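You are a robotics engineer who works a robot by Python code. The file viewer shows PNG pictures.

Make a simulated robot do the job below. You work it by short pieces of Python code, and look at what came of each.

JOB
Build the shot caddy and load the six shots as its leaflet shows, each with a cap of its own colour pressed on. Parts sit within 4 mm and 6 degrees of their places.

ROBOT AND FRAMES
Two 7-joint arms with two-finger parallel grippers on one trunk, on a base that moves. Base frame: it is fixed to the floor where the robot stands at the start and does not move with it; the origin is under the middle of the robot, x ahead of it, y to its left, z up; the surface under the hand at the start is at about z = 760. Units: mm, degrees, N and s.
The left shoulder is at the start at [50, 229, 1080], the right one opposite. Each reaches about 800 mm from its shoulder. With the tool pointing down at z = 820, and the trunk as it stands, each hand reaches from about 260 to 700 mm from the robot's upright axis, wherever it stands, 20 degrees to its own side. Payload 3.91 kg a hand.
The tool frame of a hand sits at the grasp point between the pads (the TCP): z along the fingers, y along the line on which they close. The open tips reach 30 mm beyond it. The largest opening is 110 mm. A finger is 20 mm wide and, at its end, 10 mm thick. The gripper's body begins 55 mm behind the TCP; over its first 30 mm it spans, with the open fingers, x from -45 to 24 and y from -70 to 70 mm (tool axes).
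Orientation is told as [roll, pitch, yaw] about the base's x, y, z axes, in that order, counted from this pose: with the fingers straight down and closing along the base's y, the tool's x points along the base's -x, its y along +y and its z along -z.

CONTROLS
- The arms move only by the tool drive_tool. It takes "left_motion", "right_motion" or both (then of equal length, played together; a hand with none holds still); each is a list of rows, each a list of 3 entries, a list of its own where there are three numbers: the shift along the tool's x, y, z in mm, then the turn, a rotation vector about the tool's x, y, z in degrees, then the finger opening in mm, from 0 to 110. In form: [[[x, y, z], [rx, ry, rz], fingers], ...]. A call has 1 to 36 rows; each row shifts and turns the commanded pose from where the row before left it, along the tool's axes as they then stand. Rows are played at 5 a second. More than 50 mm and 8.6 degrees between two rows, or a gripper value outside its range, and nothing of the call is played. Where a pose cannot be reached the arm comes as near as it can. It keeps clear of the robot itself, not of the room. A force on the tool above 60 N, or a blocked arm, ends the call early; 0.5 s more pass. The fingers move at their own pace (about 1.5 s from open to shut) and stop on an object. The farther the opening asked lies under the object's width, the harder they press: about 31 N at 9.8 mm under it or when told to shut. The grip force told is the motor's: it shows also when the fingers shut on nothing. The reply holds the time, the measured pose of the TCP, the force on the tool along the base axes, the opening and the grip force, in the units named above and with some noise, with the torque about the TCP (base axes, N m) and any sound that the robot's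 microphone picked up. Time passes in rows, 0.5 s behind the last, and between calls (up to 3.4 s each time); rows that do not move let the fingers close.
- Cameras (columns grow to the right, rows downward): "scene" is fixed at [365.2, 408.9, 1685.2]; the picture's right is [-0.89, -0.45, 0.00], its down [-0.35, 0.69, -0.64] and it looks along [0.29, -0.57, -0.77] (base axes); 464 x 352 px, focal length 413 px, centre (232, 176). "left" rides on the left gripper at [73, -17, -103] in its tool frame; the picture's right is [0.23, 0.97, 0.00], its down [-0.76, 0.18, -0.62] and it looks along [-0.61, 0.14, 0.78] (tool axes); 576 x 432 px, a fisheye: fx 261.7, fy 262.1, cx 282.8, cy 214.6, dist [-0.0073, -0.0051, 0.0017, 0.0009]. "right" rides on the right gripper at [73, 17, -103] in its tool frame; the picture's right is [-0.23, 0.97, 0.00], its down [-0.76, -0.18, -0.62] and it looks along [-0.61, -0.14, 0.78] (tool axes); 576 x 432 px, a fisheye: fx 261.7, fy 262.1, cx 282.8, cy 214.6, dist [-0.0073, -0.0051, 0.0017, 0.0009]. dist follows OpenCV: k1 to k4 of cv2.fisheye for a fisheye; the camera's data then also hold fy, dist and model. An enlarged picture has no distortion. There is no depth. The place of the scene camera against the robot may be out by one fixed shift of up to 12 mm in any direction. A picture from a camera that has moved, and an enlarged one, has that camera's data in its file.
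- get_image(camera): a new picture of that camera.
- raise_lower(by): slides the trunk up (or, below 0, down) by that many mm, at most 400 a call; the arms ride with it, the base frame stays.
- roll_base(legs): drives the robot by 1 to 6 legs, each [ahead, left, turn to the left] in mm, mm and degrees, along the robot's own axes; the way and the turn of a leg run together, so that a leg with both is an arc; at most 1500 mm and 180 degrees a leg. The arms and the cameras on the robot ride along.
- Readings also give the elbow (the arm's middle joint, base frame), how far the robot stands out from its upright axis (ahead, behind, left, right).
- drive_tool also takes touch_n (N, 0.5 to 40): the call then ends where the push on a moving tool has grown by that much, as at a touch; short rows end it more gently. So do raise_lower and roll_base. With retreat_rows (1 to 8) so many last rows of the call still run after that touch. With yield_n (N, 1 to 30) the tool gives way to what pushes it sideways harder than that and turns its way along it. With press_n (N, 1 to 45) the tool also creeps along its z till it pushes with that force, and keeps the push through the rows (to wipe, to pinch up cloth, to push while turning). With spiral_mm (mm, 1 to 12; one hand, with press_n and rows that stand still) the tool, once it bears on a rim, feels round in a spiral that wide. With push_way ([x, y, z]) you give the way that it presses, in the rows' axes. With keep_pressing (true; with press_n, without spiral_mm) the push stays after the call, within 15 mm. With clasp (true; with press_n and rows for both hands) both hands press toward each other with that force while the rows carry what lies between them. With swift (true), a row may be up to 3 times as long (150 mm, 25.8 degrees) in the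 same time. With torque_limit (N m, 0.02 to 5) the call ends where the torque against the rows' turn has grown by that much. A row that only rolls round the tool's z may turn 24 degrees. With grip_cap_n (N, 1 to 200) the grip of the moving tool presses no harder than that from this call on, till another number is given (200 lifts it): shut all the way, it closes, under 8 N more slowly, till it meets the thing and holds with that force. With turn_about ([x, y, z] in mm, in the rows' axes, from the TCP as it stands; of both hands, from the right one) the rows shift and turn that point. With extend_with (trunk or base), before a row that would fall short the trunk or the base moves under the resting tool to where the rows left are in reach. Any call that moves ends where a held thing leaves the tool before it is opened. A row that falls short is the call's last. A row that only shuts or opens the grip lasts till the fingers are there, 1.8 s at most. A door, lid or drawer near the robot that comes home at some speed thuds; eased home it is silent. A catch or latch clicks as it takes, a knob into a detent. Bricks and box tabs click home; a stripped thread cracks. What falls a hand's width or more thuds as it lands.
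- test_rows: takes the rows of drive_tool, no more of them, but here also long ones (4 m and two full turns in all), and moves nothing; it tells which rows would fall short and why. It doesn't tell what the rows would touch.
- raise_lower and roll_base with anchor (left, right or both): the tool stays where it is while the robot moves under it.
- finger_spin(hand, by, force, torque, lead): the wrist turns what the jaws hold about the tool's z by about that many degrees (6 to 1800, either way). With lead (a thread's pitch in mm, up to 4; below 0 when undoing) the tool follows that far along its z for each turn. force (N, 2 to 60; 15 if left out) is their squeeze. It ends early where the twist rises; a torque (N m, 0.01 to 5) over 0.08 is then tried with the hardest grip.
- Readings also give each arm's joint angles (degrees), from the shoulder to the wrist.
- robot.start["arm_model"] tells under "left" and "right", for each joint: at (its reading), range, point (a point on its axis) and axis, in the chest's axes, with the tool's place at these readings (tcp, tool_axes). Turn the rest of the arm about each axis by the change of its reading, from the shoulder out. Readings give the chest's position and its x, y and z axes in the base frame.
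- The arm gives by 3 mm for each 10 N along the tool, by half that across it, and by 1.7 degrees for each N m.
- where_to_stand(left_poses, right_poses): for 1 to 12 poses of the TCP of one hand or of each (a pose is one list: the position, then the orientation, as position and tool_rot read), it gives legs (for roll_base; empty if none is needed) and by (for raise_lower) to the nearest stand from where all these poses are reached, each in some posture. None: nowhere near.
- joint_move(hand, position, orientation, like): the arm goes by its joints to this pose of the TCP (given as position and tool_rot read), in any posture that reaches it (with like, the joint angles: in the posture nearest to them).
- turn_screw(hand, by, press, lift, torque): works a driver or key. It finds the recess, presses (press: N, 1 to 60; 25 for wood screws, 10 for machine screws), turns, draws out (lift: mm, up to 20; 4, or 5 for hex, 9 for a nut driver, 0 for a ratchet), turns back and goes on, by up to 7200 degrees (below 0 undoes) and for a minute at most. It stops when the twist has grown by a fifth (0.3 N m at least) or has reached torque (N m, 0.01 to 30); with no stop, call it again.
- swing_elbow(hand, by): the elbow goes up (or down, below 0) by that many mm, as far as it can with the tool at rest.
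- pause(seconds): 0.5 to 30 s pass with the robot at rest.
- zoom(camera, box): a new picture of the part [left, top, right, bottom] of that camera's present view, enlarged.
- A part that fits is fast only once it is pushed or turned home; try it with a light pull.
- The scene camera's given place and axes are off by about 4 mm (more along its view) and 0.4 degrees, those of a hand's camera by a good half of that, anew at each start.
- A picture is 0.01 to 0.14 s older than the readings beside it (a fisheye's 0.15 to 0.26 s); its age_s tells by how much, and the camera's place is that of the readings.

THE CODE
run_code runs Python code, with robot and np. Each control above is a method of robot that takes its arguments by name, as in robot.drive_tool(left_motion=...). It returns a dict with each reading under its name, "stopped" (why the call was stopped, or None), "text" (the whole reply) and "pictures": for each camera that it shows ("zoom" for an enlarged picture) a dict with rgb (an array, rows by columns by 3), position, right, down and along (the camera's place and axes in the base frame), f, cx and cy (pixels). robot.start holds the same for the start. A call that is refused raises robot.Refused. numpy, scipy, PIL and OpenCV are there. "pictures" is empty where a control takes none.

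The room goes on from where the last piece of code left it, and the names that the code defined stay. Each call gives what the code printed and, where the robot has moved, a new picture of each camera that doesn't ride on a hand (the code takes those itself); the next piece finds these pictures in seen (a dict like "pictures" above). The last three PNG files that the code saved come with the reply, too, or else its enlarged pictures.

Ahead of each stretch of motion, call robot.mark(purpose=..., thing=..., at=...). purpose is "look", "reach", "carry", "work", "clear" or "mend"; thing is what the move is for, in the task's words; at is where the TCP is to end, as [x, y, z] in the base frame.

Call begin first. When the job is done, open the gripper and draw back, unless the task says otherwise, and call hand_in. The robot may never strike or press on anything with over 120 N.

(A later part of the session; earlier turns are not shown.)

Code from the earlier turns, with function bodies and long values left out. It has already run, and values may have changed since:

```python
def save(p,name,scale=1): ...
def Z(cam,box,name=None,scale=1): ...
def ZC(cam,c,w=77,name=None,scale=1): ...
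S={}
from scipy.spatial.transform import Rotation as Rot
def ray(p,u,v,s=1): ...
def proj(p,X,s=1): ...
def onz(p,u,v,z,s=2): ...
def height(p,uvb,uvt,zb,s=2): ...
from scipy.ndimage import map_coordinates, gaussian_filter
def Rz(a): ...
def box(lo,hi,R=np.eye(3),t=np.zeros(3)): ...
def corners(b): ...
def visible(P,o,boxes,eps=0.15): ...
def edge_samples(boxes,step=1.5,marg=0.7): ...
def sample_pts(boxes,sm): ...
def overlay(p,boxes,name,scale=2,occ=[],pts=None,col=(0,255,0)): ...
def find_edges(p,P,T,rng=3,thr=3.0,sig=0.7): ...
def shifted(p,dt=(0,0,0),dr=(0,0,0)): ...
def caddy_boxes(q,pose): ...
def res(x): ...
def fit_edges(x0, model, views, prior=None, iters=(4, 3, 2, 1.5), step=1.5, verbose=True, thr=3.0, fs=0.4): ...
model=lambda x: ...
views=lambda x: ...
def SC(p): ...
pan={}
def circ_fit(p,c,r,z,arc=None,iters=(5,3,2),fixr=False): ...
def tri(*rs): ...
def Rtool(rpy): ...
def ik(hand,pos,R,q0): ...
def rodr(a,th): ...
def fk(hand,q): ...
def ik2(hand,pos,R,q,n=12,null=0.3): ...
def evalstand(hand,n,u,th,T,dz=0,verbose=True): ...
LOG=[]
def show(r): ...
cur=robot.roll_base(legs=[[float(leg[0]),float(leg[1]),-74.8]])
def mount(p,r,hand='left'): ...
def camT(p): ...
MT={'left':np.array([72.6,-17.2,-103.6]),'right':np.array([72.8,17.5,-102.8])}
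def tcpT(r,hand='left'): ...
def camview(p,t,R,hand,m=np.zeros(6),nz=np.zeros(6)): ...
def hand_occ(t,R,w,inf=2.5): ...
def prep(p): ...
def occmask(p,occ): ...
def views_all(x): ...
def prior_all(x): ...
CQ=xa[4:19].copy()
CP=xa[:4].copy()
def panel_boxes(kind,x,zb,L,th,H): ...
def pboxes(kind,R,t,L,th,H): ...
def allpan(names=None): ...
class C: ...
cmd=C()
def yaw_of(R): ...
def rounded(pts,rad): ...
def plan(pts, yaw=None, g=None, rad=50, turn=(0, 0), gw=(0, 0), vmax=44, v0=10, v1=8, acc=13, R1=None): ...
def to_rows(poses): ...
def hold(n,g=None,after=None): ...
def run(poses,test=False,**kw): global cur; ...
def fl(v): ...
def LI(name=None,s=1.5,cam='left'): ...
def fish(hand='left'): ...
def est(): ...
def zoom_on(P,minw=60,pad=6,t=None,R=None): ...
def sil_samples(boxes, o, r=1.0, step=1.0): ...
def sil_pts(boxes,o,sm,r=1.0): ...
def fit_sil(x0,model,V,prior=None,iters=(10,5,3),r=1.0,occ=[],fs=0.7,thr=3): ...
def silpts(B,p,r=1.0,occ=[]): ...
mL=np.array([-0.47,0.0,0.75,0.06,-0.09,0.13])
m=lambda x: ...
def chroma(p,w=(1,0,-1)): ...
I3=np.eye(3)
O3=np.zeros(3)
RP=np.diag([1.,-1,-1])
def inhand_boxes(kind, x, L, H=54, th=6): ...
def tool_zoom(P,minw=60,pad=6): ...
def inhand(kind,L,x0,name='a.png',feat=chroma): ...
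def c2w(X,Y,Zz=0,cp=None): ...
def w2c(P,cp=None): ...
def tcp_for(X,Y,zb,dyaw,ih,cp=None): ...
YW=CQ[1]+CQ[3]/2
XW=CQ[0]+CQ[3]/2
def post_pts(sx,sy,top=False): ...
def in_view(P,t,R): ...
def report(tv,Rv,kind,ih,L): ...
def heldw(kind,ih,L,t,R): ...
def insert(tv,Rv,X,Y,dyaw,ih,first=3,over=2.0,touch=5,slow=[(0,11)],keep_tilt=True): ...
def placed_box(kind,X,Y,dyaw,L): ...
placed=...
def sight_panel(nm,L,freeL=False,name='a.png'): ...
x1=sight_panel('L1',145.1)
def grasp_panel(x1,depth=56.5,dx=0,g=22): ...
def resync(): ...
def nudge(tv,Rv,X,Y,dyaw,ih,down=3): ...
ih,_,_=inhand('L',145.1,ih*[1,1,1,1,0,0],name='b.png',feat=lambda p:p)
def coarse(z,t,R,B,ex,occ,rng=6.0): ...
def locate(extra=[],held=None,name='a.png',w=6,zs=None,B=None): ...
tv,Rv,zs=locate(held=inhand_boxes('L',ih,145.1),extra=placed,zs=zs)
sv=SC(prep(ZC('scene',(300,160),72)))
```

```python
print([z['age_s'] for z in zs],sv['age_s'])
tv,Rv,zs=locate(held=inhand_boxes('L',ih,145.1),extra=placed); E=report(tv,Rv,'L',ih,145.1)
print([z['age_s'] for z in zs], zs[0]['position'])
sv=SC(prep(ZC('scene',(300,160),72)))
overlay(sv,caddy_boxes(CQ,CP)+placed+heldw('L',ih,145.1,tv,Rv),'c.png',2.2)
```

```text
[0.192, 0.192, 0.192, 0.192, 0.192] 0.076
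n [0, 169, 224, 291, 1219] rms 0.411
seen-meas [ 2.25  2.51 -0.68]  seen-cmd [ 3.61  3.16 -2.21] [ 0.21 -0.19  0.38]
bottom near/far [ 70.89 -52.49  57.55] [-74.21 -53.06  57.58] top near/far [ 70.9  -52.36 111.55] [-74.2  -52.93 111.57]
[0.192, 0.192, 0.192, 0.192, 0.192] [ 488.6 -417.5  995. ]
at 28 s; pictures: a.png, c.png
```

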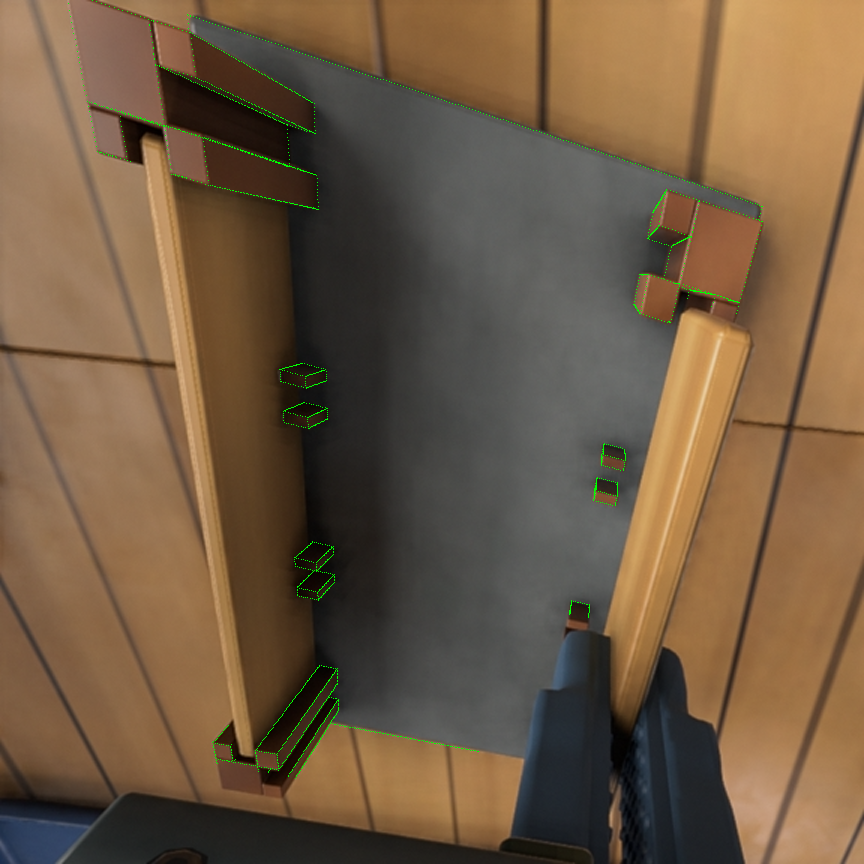

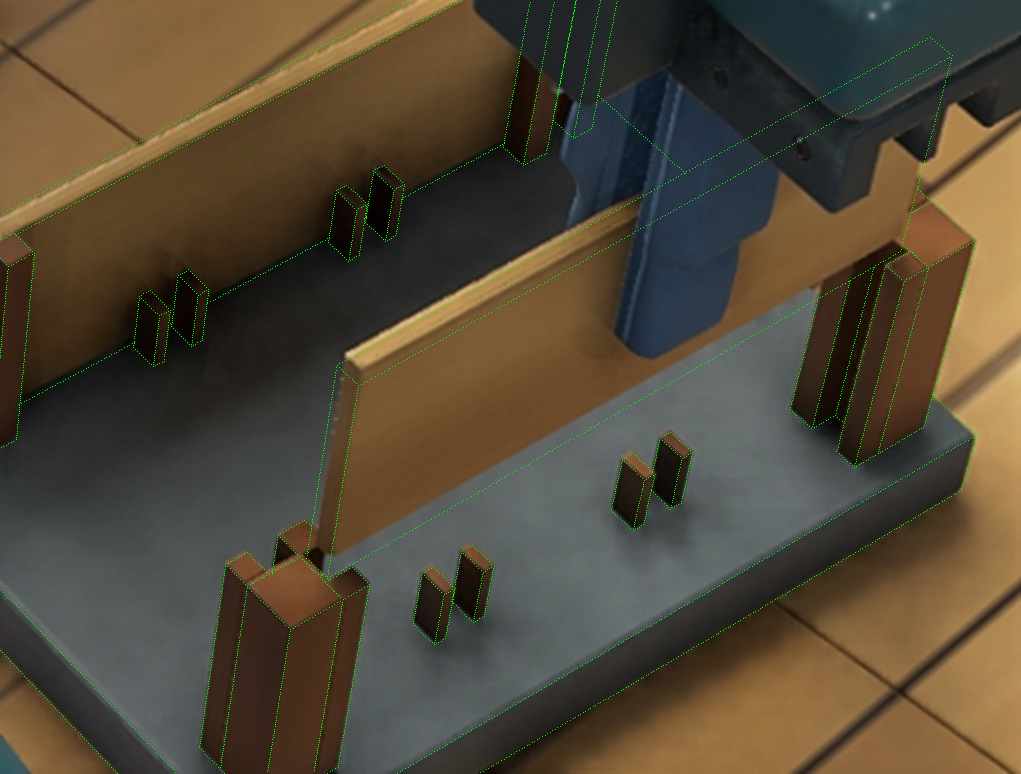

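```python
def wait(s=0.5):
    global cur
    cur=robot.pause(seconds=s); show(cur)
wait(0.5)
tv,Rv,zs=locate(held=inhand_boxes('L',ih,145.1),extra=placed,name=None); E=report(tv,Rv,'L',ih,145.1)
sv=SC(prep(ZC('scene',(300,160),72)))
overlay(sv,caddy_boxes(CQ,CP)+placed+heldw('L',ih,145.1,tv,Rv),'c.png',2.2)
```

```text
stopped: None | t 28.3 | pos [509.8, -342.8, 892.4] rot [0.0, -0.2, 61.7] F [-0.8, -0.3, 0.1] M [0.01, -0.02, 0.0] w 5.4 gf 31.3 | q [91.6, 43.4, -91.9, 90.8, -88.9, 89.4, 3.7]
n [0, 161, 222, 322, 1307] rms 0.426
seen-meas [ 1.12  1.33 -1.02]  seen-cmd [ 3.38  1.98 -1.84] [ 0.17 -0.2   0.36]
bottom near/far [ 72.07 -52.12  57.95] [-73.03 -52.65  57.9 ] top near/far [ 72.05 -52.02 111.95] [-73.05 -52.54 111.9 ]
at 28 s; pictures: scene, c.png
```

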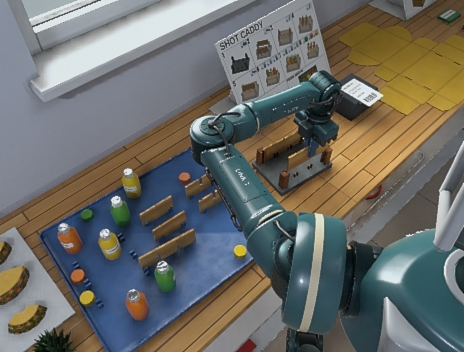

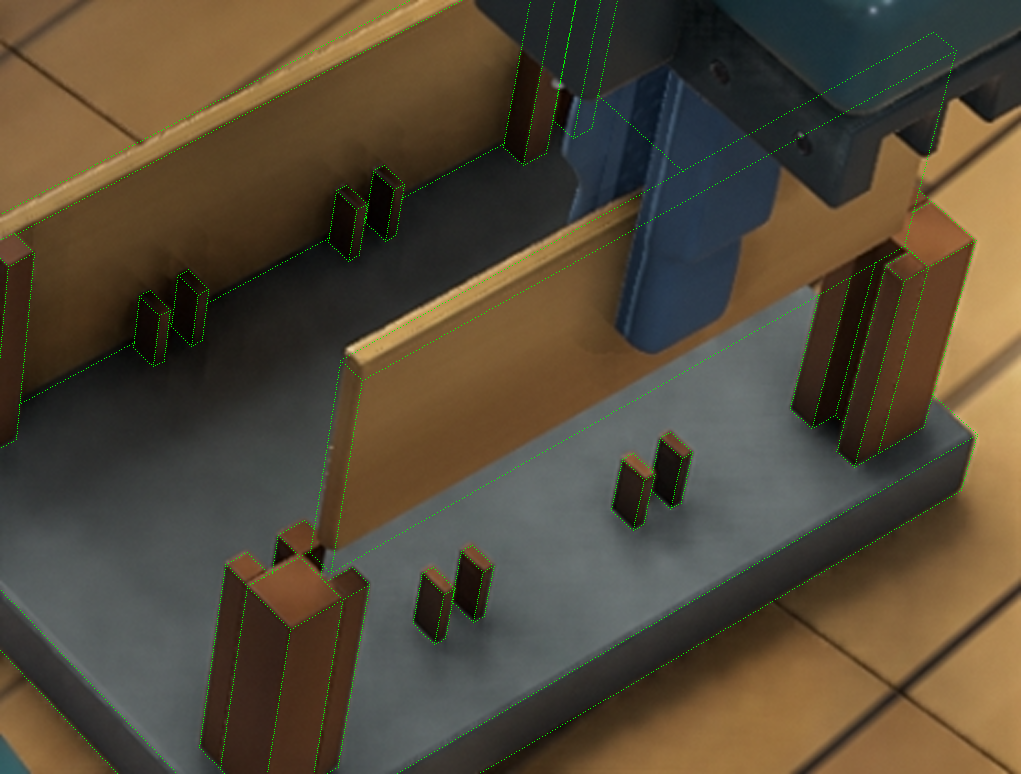

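```python
def scene_wall(kind,ih,L,tv,Rv,c=(300,160),name=None):
    sv=SC(prep(ZC('scene',c,72)))
    d=w2c(tv); 
    def m(x): return heldw(kind,ih,L,tv+Rz(CP[3])@np.array([x[0],0,x[1]]),Rv)
    occ=hand_occ(tv,Rv,6,5)+caddy_boxes(CQ,CP)
    x=fit_sil([0,0],m,[sv],occ=occ,iters=(9,6,3,2))
    if name: overlay(sv,[],name,2.2,pts=silpts(m(x),sv))
    return x,sv
for i in range(3):
    if i: wait(0.5)
    tv,Rv,zs=locate(held=inhand_boxes('L',ih,145.1),extra=placed,name=None)
    xs,sv=scene_wall('L',ih,145.1,tv,Rv,name='c.png')
    tc=np.array(zs[0]['position'])-tcpT(cur)[1]@MT['left']
    fkp=np.array(cur['chest position'])+np.array(cur['chest axes']).T@fk('left',np.array(cur['left_joint angles']))[0]
    print('  hand cam',w2c(tv),'scene X,Z',w2c(tv)[[0,2]]+xs,'| reading',w2c(cur['left_position']),'camdata',w2c(tc),'fk',w2c(fkp),zs[0]['age_s'],cur['chest position'])
```

```text
n [0, 164, 219, 324, 1285] rms 0.425
seen-meas [ 1.11  1.29 -0.97]  seen-cmd [ 3.37  1.93 -1.8 ] [ 0.19 -0.2   0.36]
  sil n [86] rms 0.32
  hand cam [  0.94 -52.35 114.42] scene X,Z [  1.38 117.6 ] | reading [  2.6  -52.71 115.4 ] camdata [  3.97 -53.96 116.75] fk [  2.39 -52.73 115.55] 0.205 [162.9, 87.4, 1080.4]
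stopped: None | t 28.8 | pos [509.9, -342.8, 892.4] rot [-0.1, -0.2, 61.7] F [-0.7, -1.1, -0.2] M [0.02, -0.05, 0.02] w 5.4 gf 31.2 | q [91.6, 43.4, -91.9, 90.8, -88.9, 89.4, 3.7]
n [0, 164, 218, 321, 1293] rms 0.427
seen-meas [ 1.15  1.4  -0.92]  seen-cmd [ 3.52  2.04 -1.75] [ 0.17 -0.19  0.36]
  sil n [84] rms 0.31
  hand cam [  0.77 -52.28 114.47] scene X,Z [  1.26 117.69] | reading [  2.55 -52.62 115.4 ] camdata [  3.92 -53.69 116.72] fk [  2.39 -52.73 115.55] 0.184 [162.9, 87.4, 1080.4]
stopped: None | t 29.3 | pos [509.9, -342.8, 892.3] rot [-0.1, -0.2, 61.7] F [0.9, 0.5, -0.3] M [0.01, -0.01, 0.0] w 5.4 gf 31.0 | q [91.6, 43.4, -91.9, 90.8, -88.9, 89.4, 3.7]
n [0, 161, 210, 323, 1265] rms 0.422
seen-meas [ 1.17  1.43 -0.8 ]  seen-cmd [ 3.53  2.07 -1.73] [ 0.16 -0.18  0.37]
  sil n [86] rms 0.34
  hand cam [  0.74 -52.28 114.49] scene X,Z [  1.2  117.67] | reading [  2.55 -52.62 115.3 ] camdata [  3.92 -53.69 116.62] fk [  2.39 -52.73 115.55] 0.197 [162.9, 87.4, 1080.4]
at 29 s; pictures: scene, c.png
```

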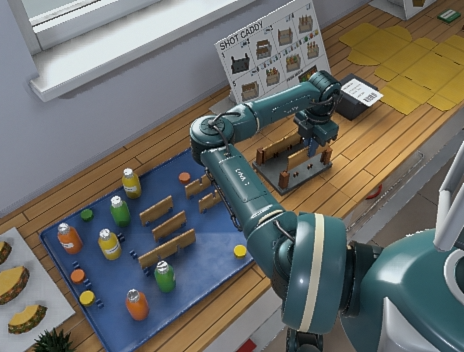

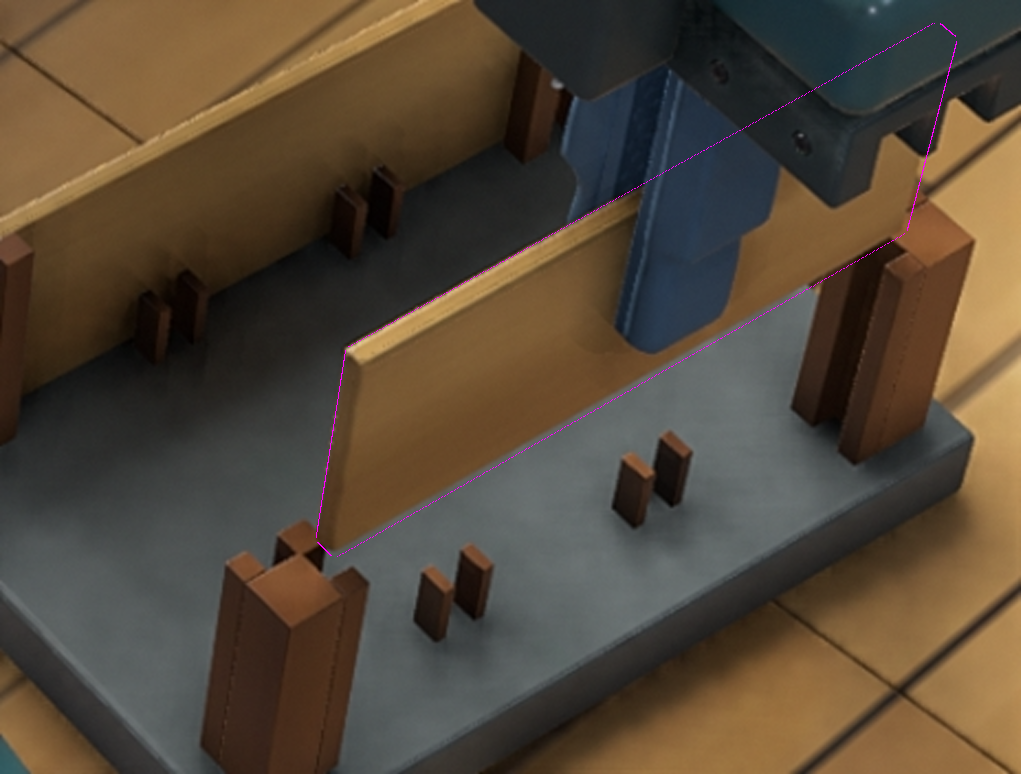

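```python
fbx=lambda t,R,w:[box([-10,s*w/2,0],[10,s*(w/2+10),30],R,t) for s in (-1,1)]
sv2=SC(prep(ZC('scene',(308,146),40)))
overlay(sv2,fbx(tv,Rv,5.4)+heldw('L',ih,145.1,tv,Rv),'c.png',2.2)
zf=tool_zoom([[a,y,z] for a in (-10,25) for y in (-14,14) for z in (-10,32)],70)
overlay(zf,fbx(O3,I3,5.4)+inhand_boxes('L',ih,145.1),'b.png',1.8)
```

```text
at 29 s; pictures: c.png, b.png
```

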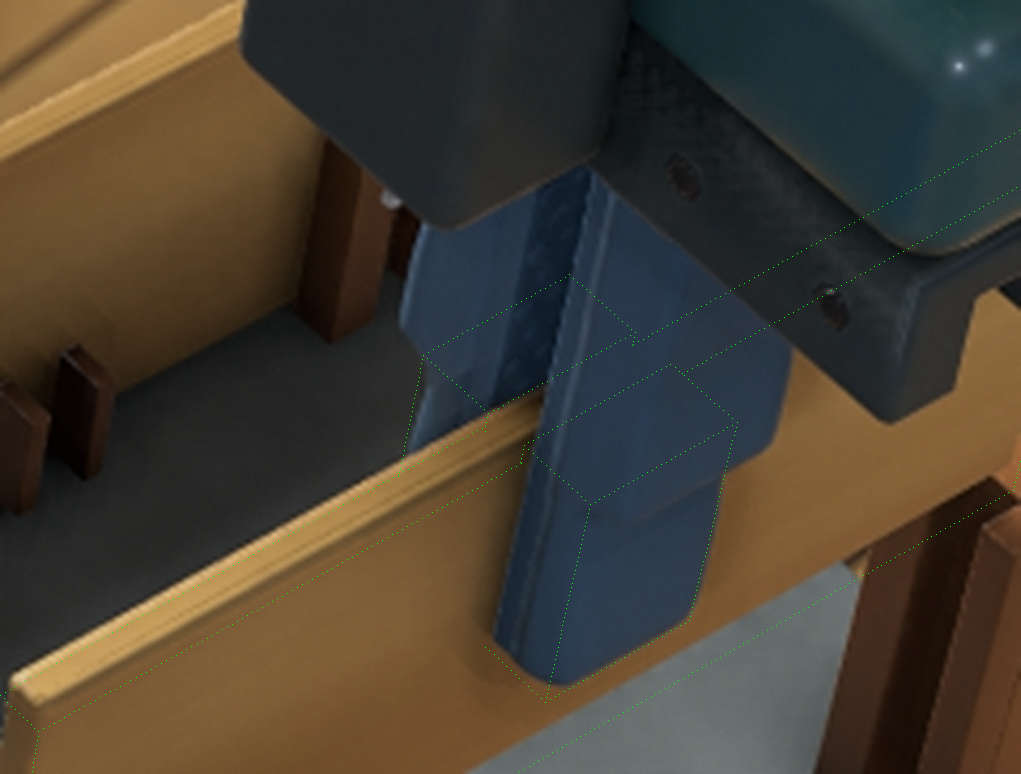

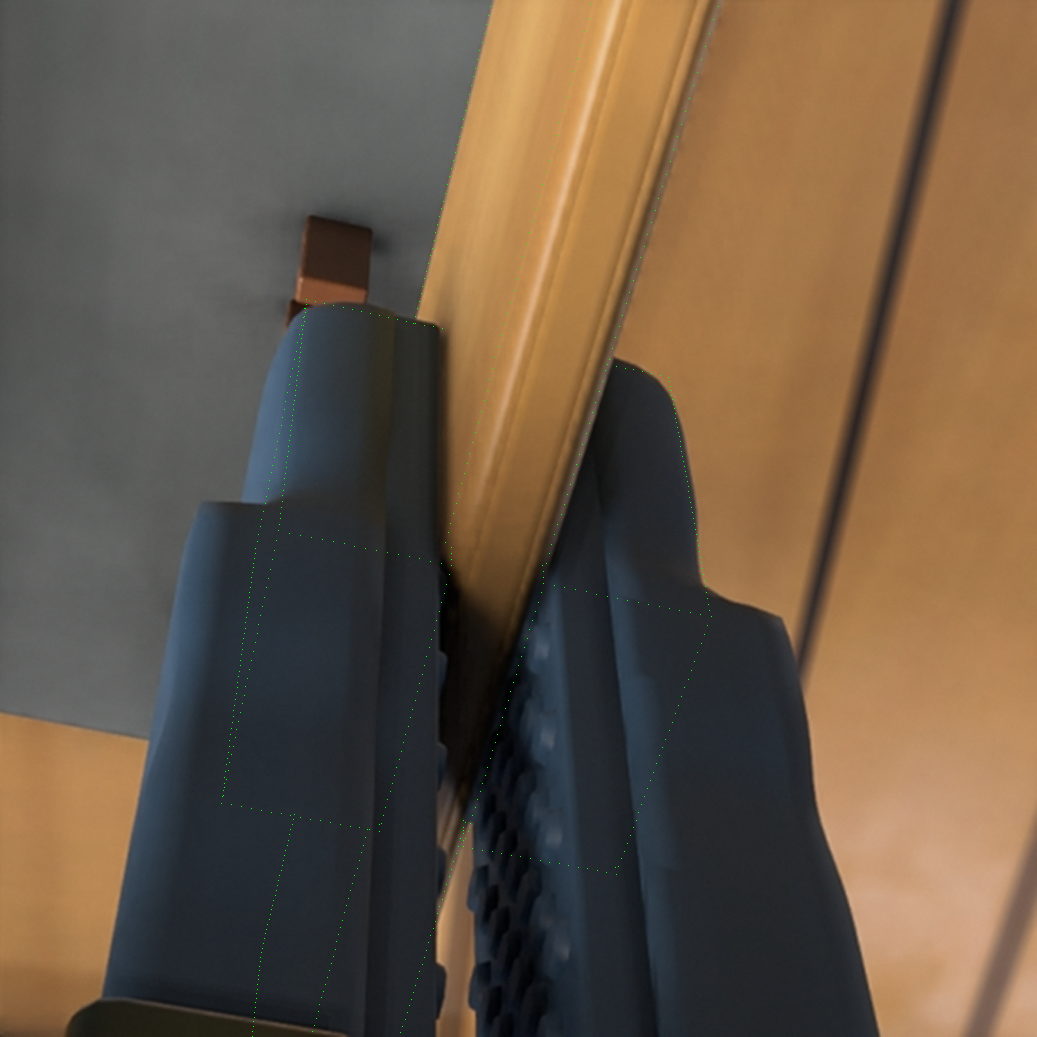

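```python
def inhand2(kind,L,x0,tv,Rv,c,name='b.png',name2='c.png',H=None,occw=[]):
    za=tool_zoom([[L/2+s*4+x0[0],y*5,z] for s in (-1,1) for y in (-1,1) for z in (x0[2],x0[2]-54)],80)
    zc=tool_zoom([[a,y*5,z] for a in (L/2+3+x0[0],12) for y in (-1,1) for z in (x0[2],x0[2]-54)],80)
    V=[camview(z,tv,Rv,'left',mL) for z in (za,zc)]
    if c is not None: V.append(SC(prep(ZC('scene',c,72))))
    m=lambda x:[(lo,hi,Rv@Rr,tv+Rv@tt) for lo,hi,Rr,tt in inhand_boxes(kind,x[:6],L,x[6])]
    occ=hand_occ(tv,Rv,6,3)+caddy_boxes(CQ,CP)+occw
    x=fit_sil(np.r_[x0,H or 53],m,V,occ=occ,iters=(6,4,3),prior=lambda x:[(x[2]-x0[2])*0.5,x[4]*5,x[5]*10,(x[6]-(H or 53))*(20 if H else 0.5)])
    if name: overlay(V[1],[],name,1.5,pts=silpts(m(x),V[1]))
    if c is not None and name2: overlay(V[2],[],name2,2.2,pts=silpts(m(x),V[2]))
    print('in hand',x); return x
x=inhand2('L',145.1,np.array([-1.3,0,53.5,0.1,0,0]),tv,Rv,(300,160))
E=report(tv,Rv,'L',x[:6],145.1)
```

```text
sil n [75, 111, 117] rms 0.43
in hand [-1.39 -0.26 51.28 -0.24  0.27 -0.19 52.05]
bottom near/far [ 71.94 -51.39  63.27] [-73.16 -52.87  63.17] top near/far [ 71.9  -51.29 117.27] [-73.19 -52.77 117.17]
at 29 s; pictures: b.png, c.png
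```

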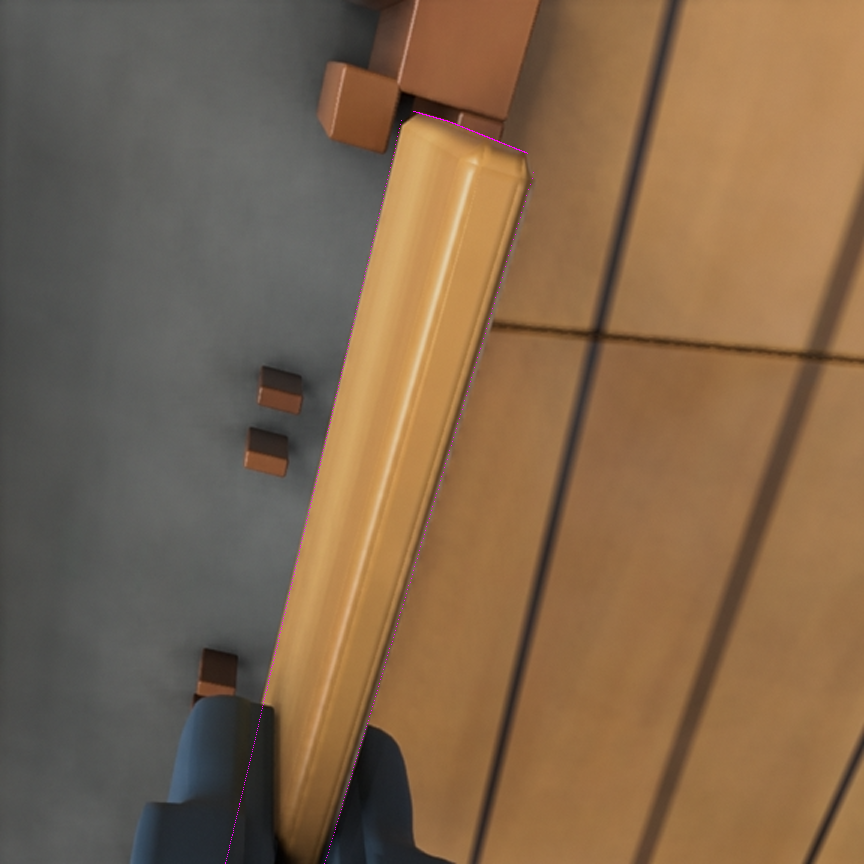

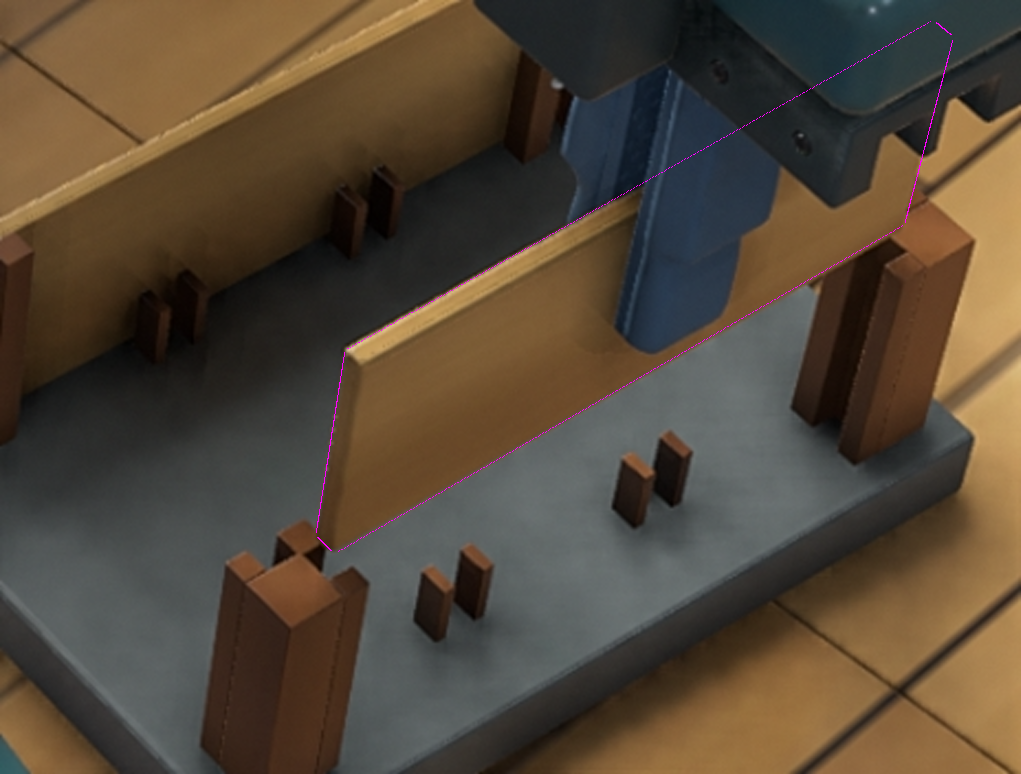

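```python
ih=np.array([-1.39,-0.16,52.5,0.03,0,0]); HP=52.5
E=report(tv,Rv,'L',ih,145.1)
aim=insert(tv,Rv,0,-YW,180,ih,first=1.0,over=3.0,slow=[(0,11)])
g=LI('l.png')
```

```text
bottom near/far [ 71.68 -51.65  61.71] [-73.41 -52.46  62.29] top near/far [ 71.9  -51.73 115.71] [-73.2  -52.53 116.29]
correction [  0.65   0.4  -61.99] yaw -0.32
stopped: stopped in row 21 (left hand): the force on the tool changed by as much as was asked; the commanded pose now lies on the row's line, as far along as the tool got | t 34.0 | pos [507.9, -342.9, 831.6] rot [-0.1, -0.2, 61.3] F [-0.9, -1.2, 0.0] M [-0.03, 0.0, 0.03] w 5.4 gf 31.3 | q [85.4, 42.7, -94.0, 89.6, -93.4, 83.1, 3.2]
    ["left joints allow a turn about the tool's z of: [170.0, -170.0]", "stopped in row 21 (left hand): the force on the tool changed by as much as was asked; the commanded pose now lies on the row's line, as far along as the tool got"]
    resynced
went down 60.7 of 62.0 rows 22
at 34 s; pictures: scene, l.png
```

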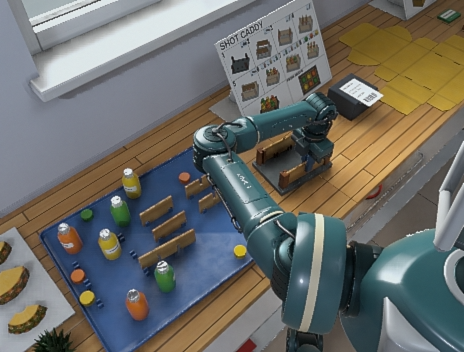

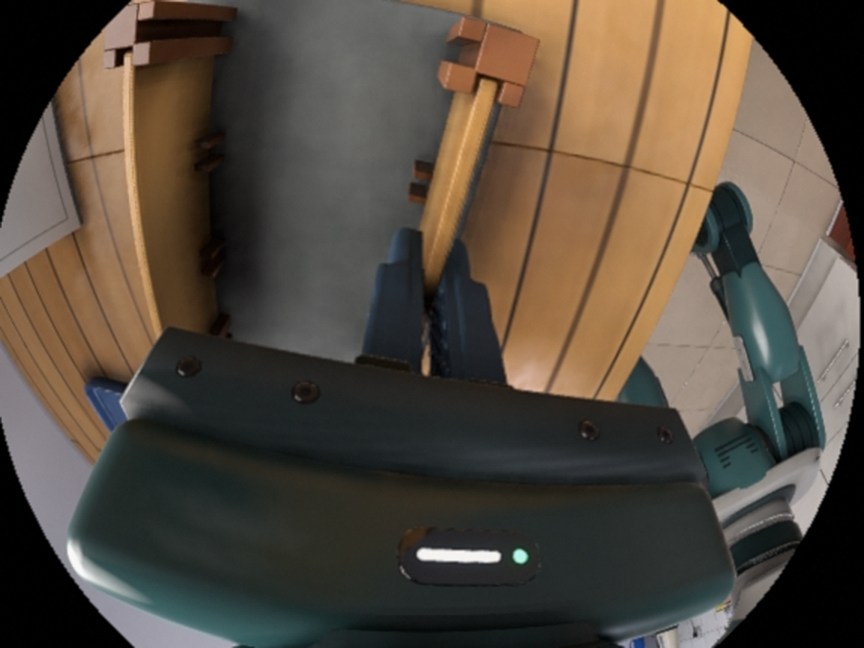

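```python
OFF=np.array([1.5,1.7,0.5])
cmd.R=aim[1]; cmd.p=np.array([aim[0][0]+1.27,aim[0][1]+0.44,cmd.p[2]])
tv2,Rv2,zs=locate(held=inhand_boxes('L',ih,145.1),extra=placed,name=None); E=report(tv2,Rv2,'L',ih,145.1)
cmd.p[2]=(tv2[2]-OFF[2]+cmd.p[2])/2
def placed_box(kind,X,Y,dyaw,L): return pboxes(kind,Rz(CP[3]+dyaw),c2w(X,Y,0),L,6,HP)
placed=placed_box('L',0,YW,0,145.1)+placed_box('L',0,-YW,0,145.1)
def release_and_reach(thing_old,nm,thing,g_open=20,g=28,dx=0):
    x=pan[nm]['x']; R=Rtool([0,0,x[2]+180]); tgt=np.array([x[0]-2,x[1]-0.5,872])-R@[dx,0,0]
    robot.mark(purpose='clear',thing=thing_old,at=fl([*cmd.p[:2],880]))
    run(hold(1,g_open))
    robot.mark(purpose='reach',thing=thing,at=fl([tgt[0],tgt[1],818]))
    ps=plan([[*cmd.p[:2],900],[tgt[0],tgt[1],900],tgt],yaw=x[2]+180,g=g,rad=[(30,60),(60,22)],turn=(45,20),gw=(50,50))
    run(ps+hold(2,None,ps))
release_and_reach('second long wall','E2','first end wall of the caddy')
def sight_panel(nm,L,freeL=False,name='a.png'):
    t,R=cmd.p,cmd.R; x=pan[nm]['x']; kind=nm[0]
    cs=corners(panel_boxes('L',x,763.5,L,6,HP)[0])
    zz=[zoom_on(cs[[1,3,5,7]],80),zoom_on(cs[[0,2,4,6]],80),zoom_on(cs)]
    V=[chroma(camview(z,t,R,'left',mL)) for z in zz]
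    m=lambda x:panel_boxes('L',x,x[3],x[4],6,HP)
    occ=hand_occ(t,R,cmd.g); Rr=Rz(x[2]); tt=[x[0]-2,x[1]-.5,763.5]
    if kind=='C': occ+=[box([-8,-5,24],[8,5,56],Rr,tt)]
    if kind=='D': occ+=[box([s*18,-5,-1],[s*34,5,28],Rr,tt) for s in (-1,1)]
    if kind in 'CE': occ+=[box([s*26,-9,-1],[s*45,9,17],Rr,tt) for s in (-1,1)]
    pr=lambda x:[(x[3]-763.5)*0.7,(x[4]-L)*(2 if freeL else 20)]
    x1=fit_sil([x[0]-2,x[1]-.5,x[2],763.5,L],m,V[2:],occ=occ,iters=(14,8,4),prior=pr)
    x1=fit_sil(x1,m,V,occ=occ,iters=(8,5,3),prior=pr)
    print(nm,x1,'in tool',(np.r_[x1[:2],x1[3]]-t)@R,'prev',x[:3])
    overlay(V[2],[],name,1.5,pts=silpts(m(x1),V[2])); return x1
x1=sight_panel('E2',93.3,True)
```

```text
n [6, 249, 378, 794] rms 0.441
seen-meas [ 2.49  0.93 -1.58]  seen-cmd [ 1.55  1.8  -1.58] [ 0.09 -0.15  0.32]
bottom near/far [ 72.61 -52.41   0.33] [-72.49 -52.28   0.71] top near/far [ 72.75 -52.49  54.33] [-72.35 -52.36  54.71]
stopped: None | t 34.8 | pos [508.3, -343.8, 831.0] rot [-0.1, -0.2, 61.3] F [0.3, 1.1, -0.2] M [0.01, 0.04, 0.0] w 20.1 gf 0.0 | q [85.4, 42.8, -94.0, 89.7, -93.4, 83.1, 3.1]
    ["left joints allow a turn about the tool's z of: [170.0, -170.0]"]
    meas-cmd [-0.55 -0.03  0.44] [ 0.13 -0.18  0.16]
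stopped: None | t 38.3 | pos [749.1, -14.6, 873.1] rot [0.0, 0.2, 65.9] F [0.0, -0.5, -0.5] M [0.0, 0.04, 0.02] w 28.1 gf 0.0 | q [89.1, 111.8, -92.4, 112.9, -90.8, 86.8, -38.4]
    ["left joints allow a turn about the tool's z of: [130.0, -210.0]"]
    meas-cmd [0.24 1.71 1.1 ] [-0.18  0.08 -0.02]
  sil n [196] rms 0.42
  sil n [74, 84, 196] rms 0.42
E2 [ 748.86  -16.65 -114.32  764.84   92.45] in tool [  0.31  -0.13 107.16] prev [ 750.86  -15.81 -114.08]
at 38 s; pictures: scene, a.png
```

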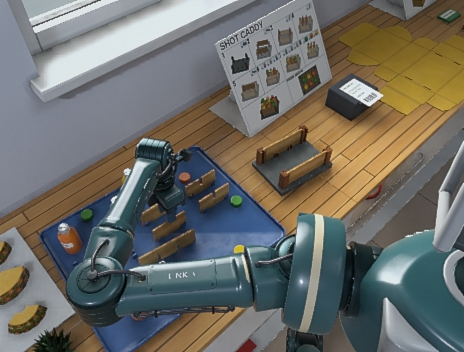

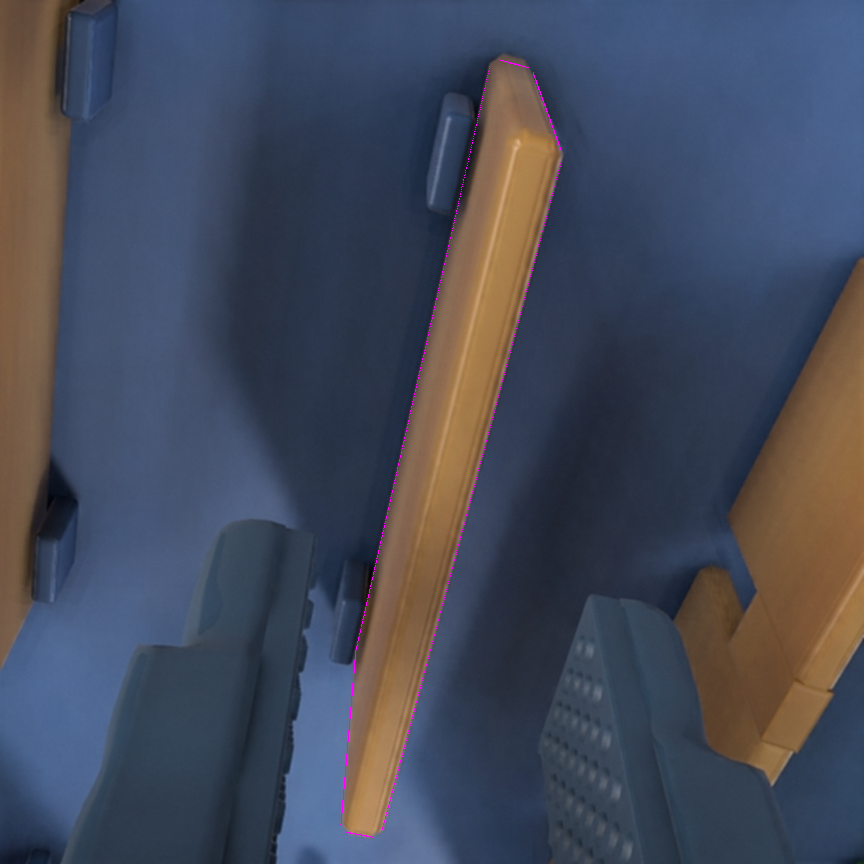

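```python
def inhand_boxes(kind,x,L,H=None,th=6):
    H=H or HP
    Rr=Rot.from_euler('zyx',x[3:6],degrees=True).as_matrix()@RP
    top=np.array([x[0],x[1],x[2]-H])
    return pboxes(kind,Rr,top-Rr@np.array([0,0,H]),L,th,H)
def inhand(kind,L,x0,name='b.png',feat=chroma,zw=3,iters=(24,10,5,3)):
    x0=np.array(x0,float)
    za=tool_zoom([[L/2+x0[0]+s*4,y*5,z] for s in (-1,1) for y in (-1,1) for z in (x0[2],x0[2]-HP)],80)
    zc=tool_zoom([[a,y*5,z] for a in (L/2+3+x0[0],12) for y in (-1,1) for z in (x0[2],x0[2]-HP)],80)
    m=lambda x:inhand_boxes('L',x,L)
    occ=hand_occ(O3,I3,6)
    if kind=='D': occ+=[box([x0[0]+18,-5,x0[2]-28],[x0[0]+34,5,x0[2]+1])]
    x=fit_sil(x0,m,[feat(za),feat(zc)],occ=occ,iters=iters,prior=lambda x:[(x[2]-x0[2])*zw,x[4]*20,x[5]*20])
    overlay(zc,[],name,1.5,pts=silpts(m(x),zc)); print('in hand',x); return x
def report(tv,Rv,kind,ih,L):
    lo,hi,Rr,tt=inhand_boxes('L',ih,L)[0]
    E=np.array([w2c(tv+Rv@(tt+Rr@[s*L/2,0,z])) for z in (0,HP) for s in (1,-1)])
    print('bottom near/far',E[0],E[1],'top near/far',E[2],E[3]); return E
def carry_panel(thing,kind,L,X,Y,dyaw,ih,hover=7,zt=922,c=(293,155)):
    tp,yw=tcp_for(X,Y,56+hover,dyaw,ih); tp=tp-OFF
    robot.mark(purpose='carry',thing=thing,at=fl(tp-[0,0,56+hover]))
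    ps=plan([[*cmd.p[:2],zt],[tp[0],tp[1],zt],tp],yaw=yw-0.2,rad=[(40,50),(40,24)],turn=(62,30))
    run(ps+hold(2,None,ps))
    tv,Rv,zs=locate(held=inhand_boxes('L',ih,L),extra=placed); E=report(tv,Rv,kind,ih,L); print('want',X,Y)
    scene_check(kind,ih,L,tv,Rv,c); return tv,Rv
def scene_check(kind,ih,L,tv,Rv,c=(293,155)):
    sv=SC(prep(ZC('scene',c,72)))
    overlay(sv,caddy_boxes(CQ,CP)+placed+heldw(kind,ih,L,tv,Rv),'c.png',2.2)
grasp_panel(x1,depth=55,g=20)
ih=inhand('E',93.0,[0,0,55,0,0,0])
```

```text
stopped: None | t 40.4 | pos [748.4, -15.8, 819.8] rot [0.1, 0.1, 65.9] F [0.4, -1.0, -1.0] M [-0.02, 0.02, -0.03] w 5.4 gf 31.3 | q [88.0, 110.1, -101.7, 111.2, -94.2, 77.1, -37.9]
    ["left joints allow a turn about the tool's z of: [130.0, -210.0]"]
    meas-cmd [-0.46  0.85 -0.04] [-0.05  0.13  0.22]
  sil n [77, 96] rms 0.39
in hand [-1.34 -0.29 54.71  0.42  0.04  0.  ]
at 40 s; pictures: scene, b.png
```

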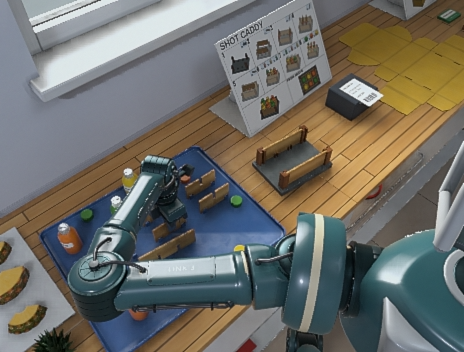

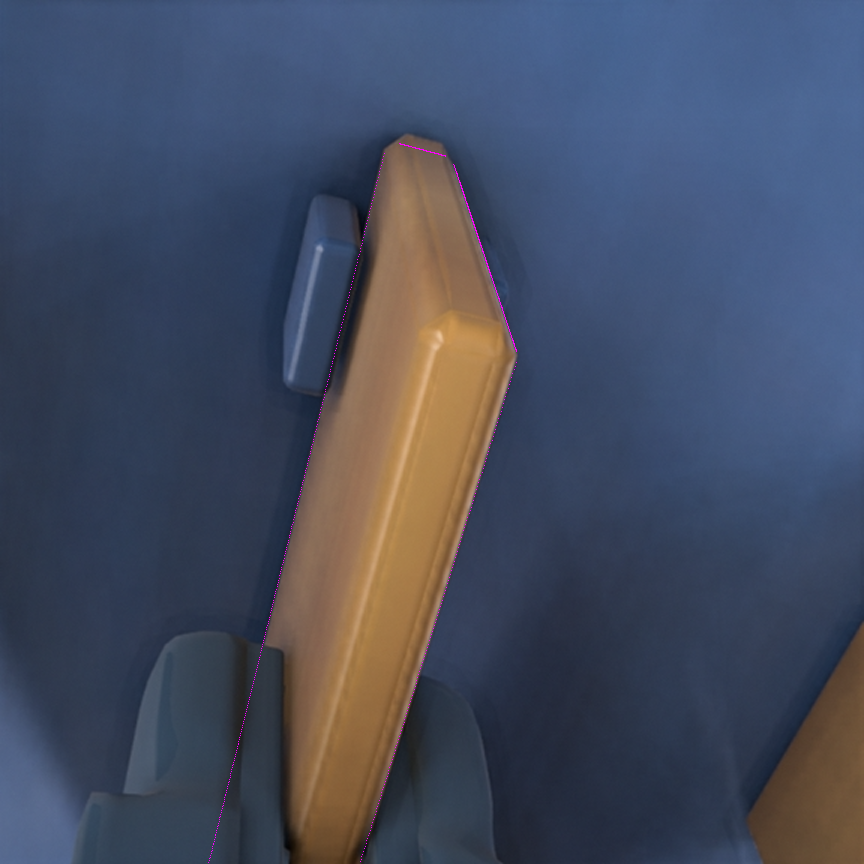

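```python
CH=[1.2]
def sil_pts(boxes,o,sm,r=1.0):
    r=CH[0]; sm=np.array(sm); P=np.zeros((len(sm),3));T=P.copy()
    for bi,(lo,hi,R,t) in enumerate(boxes):
        for k in range(3):
            m=(sm[:,0]==bi)&(sm[:,1]==k)
            if not m.any(): continue
            a,b=[j for j in range(3) if j!=k]; q=np.zeros((m.sum(),3)); ow=q.copy()
            q[:,k]=lo[k]+r+sm[m,4]*(hi[k]-lo[k]-2*r); q[:,a]=np.where(sm[m,2]>0,hi[a]-r,lo[a]+r); q[:,b]=np.where(sm[m,3]>0,hi[b]-r,lo[b]+r)
            ow[:,a]=2*sm[m,2]-1; ow[:,b]=2*sm[m,3]-1
            n=np.cross(np.eye(3)[k],q-(o-t)@R); n/=np.linalg.norm(n,axis=1,keepdims=True); n*=np.sign((n*ow).sum(1))[:,None]
            ua=(n[:,a]*ow[:,a]>n[:,b]*ow[:,b]); q[:,a]+=r*ow[:,a]*ua; q[:,b]+=r*ow[:,b]*(~ua)
            P[m]=q@R.T+t; T[m]=R[:,k]
    return P,T
for nm in ('L2','E1','E2','L1'):
    p=chroma(SC(S[pan[nm]['k']])); x=pan[nm]['x']
    print(nm,fit_sil([x[0],x[1],x[2],x[3],53.5],lambda x:panel_boxes('L',x,763.5,x[3],6,x[4]),[p],iters=(4,3,2)))
HP=53.5
ih=inhand('E',93.0,[-0.5,0,55,0,0,0])
```

```text
sil n [66] rms 0.26
L2 [ 607.44 -104.37  -94.82  179.66    0.  ]
  sil n [231] rms 0.17
E1 [ 805.31  -40.04 -114.17   93.77   53.8 ]
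  sil n [230] rms 0.18
E2 [ 750.61  -15.57 -114.17   93.63   53.87]
  sil n [237] rms 0.33
L1 [ 864.67 -177.96 -122.41  146.16   53.5 ]
  sil n [92, 110] rms 0.41
in hand [-0.51 -0.17 54.63 -0.02  0.08  0.02]
at 40 s; pictures: b.png
```

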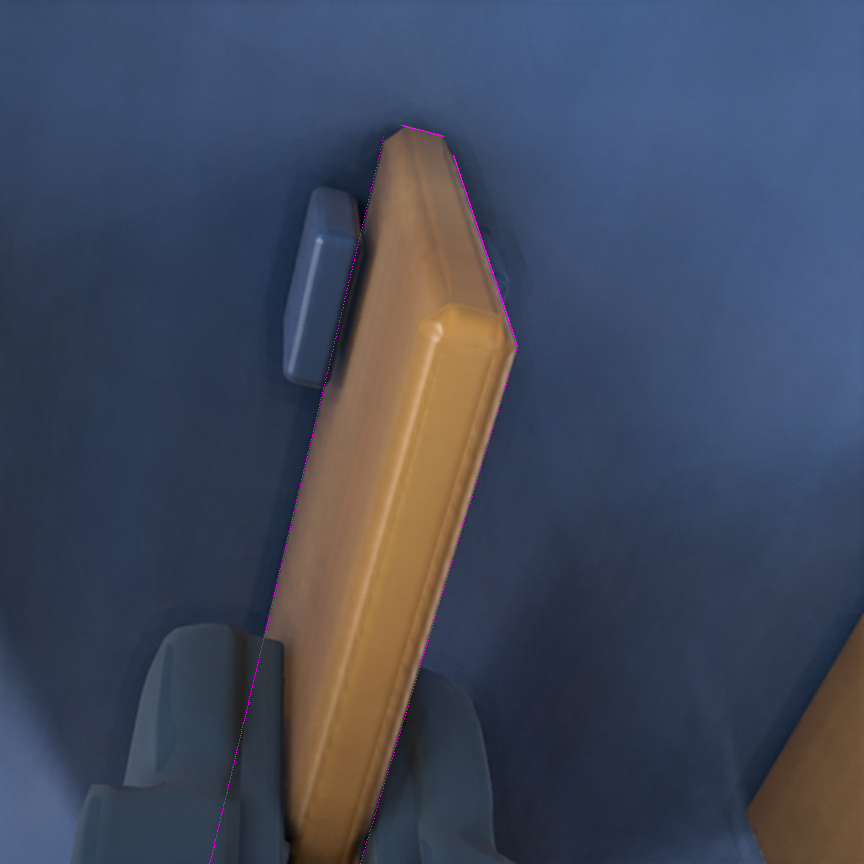

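```python
HP=53.8; LE=93.6
placed=placed_box('L',0,YW,0,145.6)+placed_box('L',0,-YW,0,145.6)
ih=inhand('E',LE,[-0.8,-0.17,55,0,0,0],name=None,iters=(5,3))
ih[4:]=0
tv,Rv=carry_panel('first end wall into the right end slots of the caddy','E',LE,XW,0,90,ih,c=(310,150))
```

```text
sil n [92, 109] rms 0.38
Traceback (most recent call last):
  File "code48", line 4, in <module>
    ih=inhand('E',LE,[-0.8,-0.17,55,0,0,0],name=None,iters=(5,3))
  File "code46", line 15, in inhand
    overlay(zc,[],name,1.5,pts=silpts(m(x),zc)); print('in hand',x); return x
    ~~~~~~~^^^^^^^^^^^^^^^^^^^^^^^^^^^^^^^^^^^^
  File "code8", line 55, in overlay
    Image.fromarray(im).save(name)
    ~~~~~~~~~~~~~~~~~~~~~~~~^^^^^^
ValueError: unknown file extension:
at 40 s; pictures: 163_zoom.png, 164_zoom.png
```

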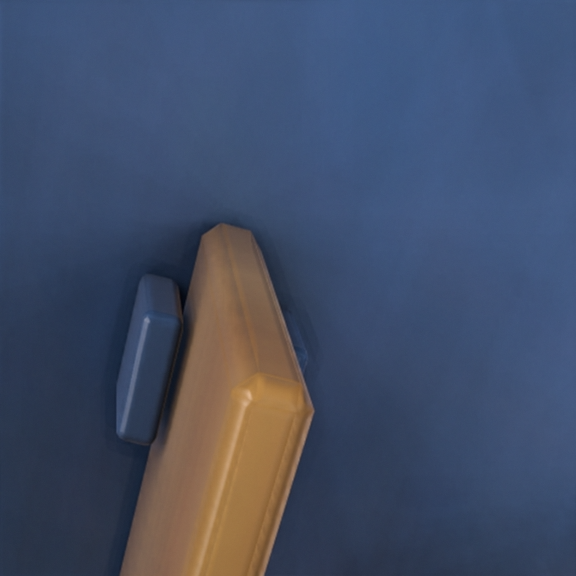

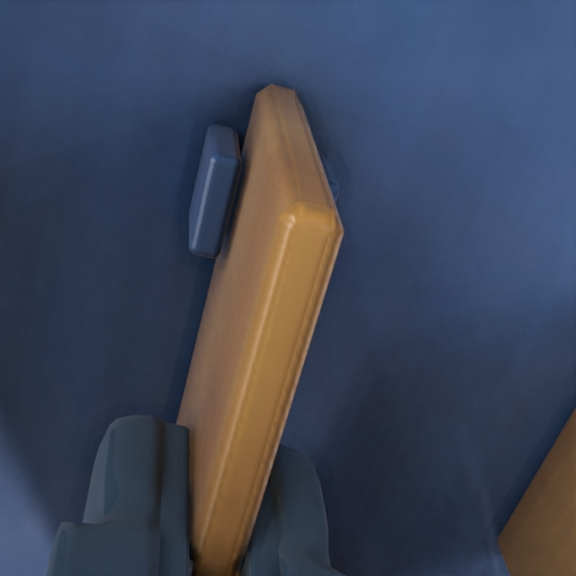

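```python
ih=inhand('E',LE,[-0.8,-0.17,55,0,0,0],iters=(5,3))
ih[4:]=0
tv,Rv=carry_panel('first end wall into the right end slots of the caddy','E',LE,XW,0,90,ih,c=(310,150))
```

```text
sil n [91, 109] rms 0.37
in hand [-0.82 -0.18 54.83 -0.01  0.07 -0.01]
stopped: None | t 44.5 | pos [516.1, -434.3, 894.6] rot [0.3, -0.1, -28.5] F [-0.3, -0.1, 0.5] M [0.0, -0.03, -0.03] w 5.4 gf 30.7 | q [90.5, 26.9, -89.8, 60.3, -89.9, 90.8, -100.5]
    ["left joints allow a turn about the tool's z of: [70.0, -270.0]"]
    meas-cmd [-2.03  0.76  0.27] [ 0.22 -0.23  0.23]
n [259, 238, 252, 1, 1130] rms 0.411
seen-meas [ 3.11  0.69 -1.12]  seen-cmd [ 1.08  1.45 -0.85] [ 0.36 -0.21  0.39]
bottom near/far [ 77.82 -47.04  61.64] [77.51 46.56 61.66] top near/far [ 78.21 -47.05 115.43] [ 77.9   46.55 115.45]
want 77.64133185341569 0
at 45 s; pictures: scene, b.png, a.png, c.png
```

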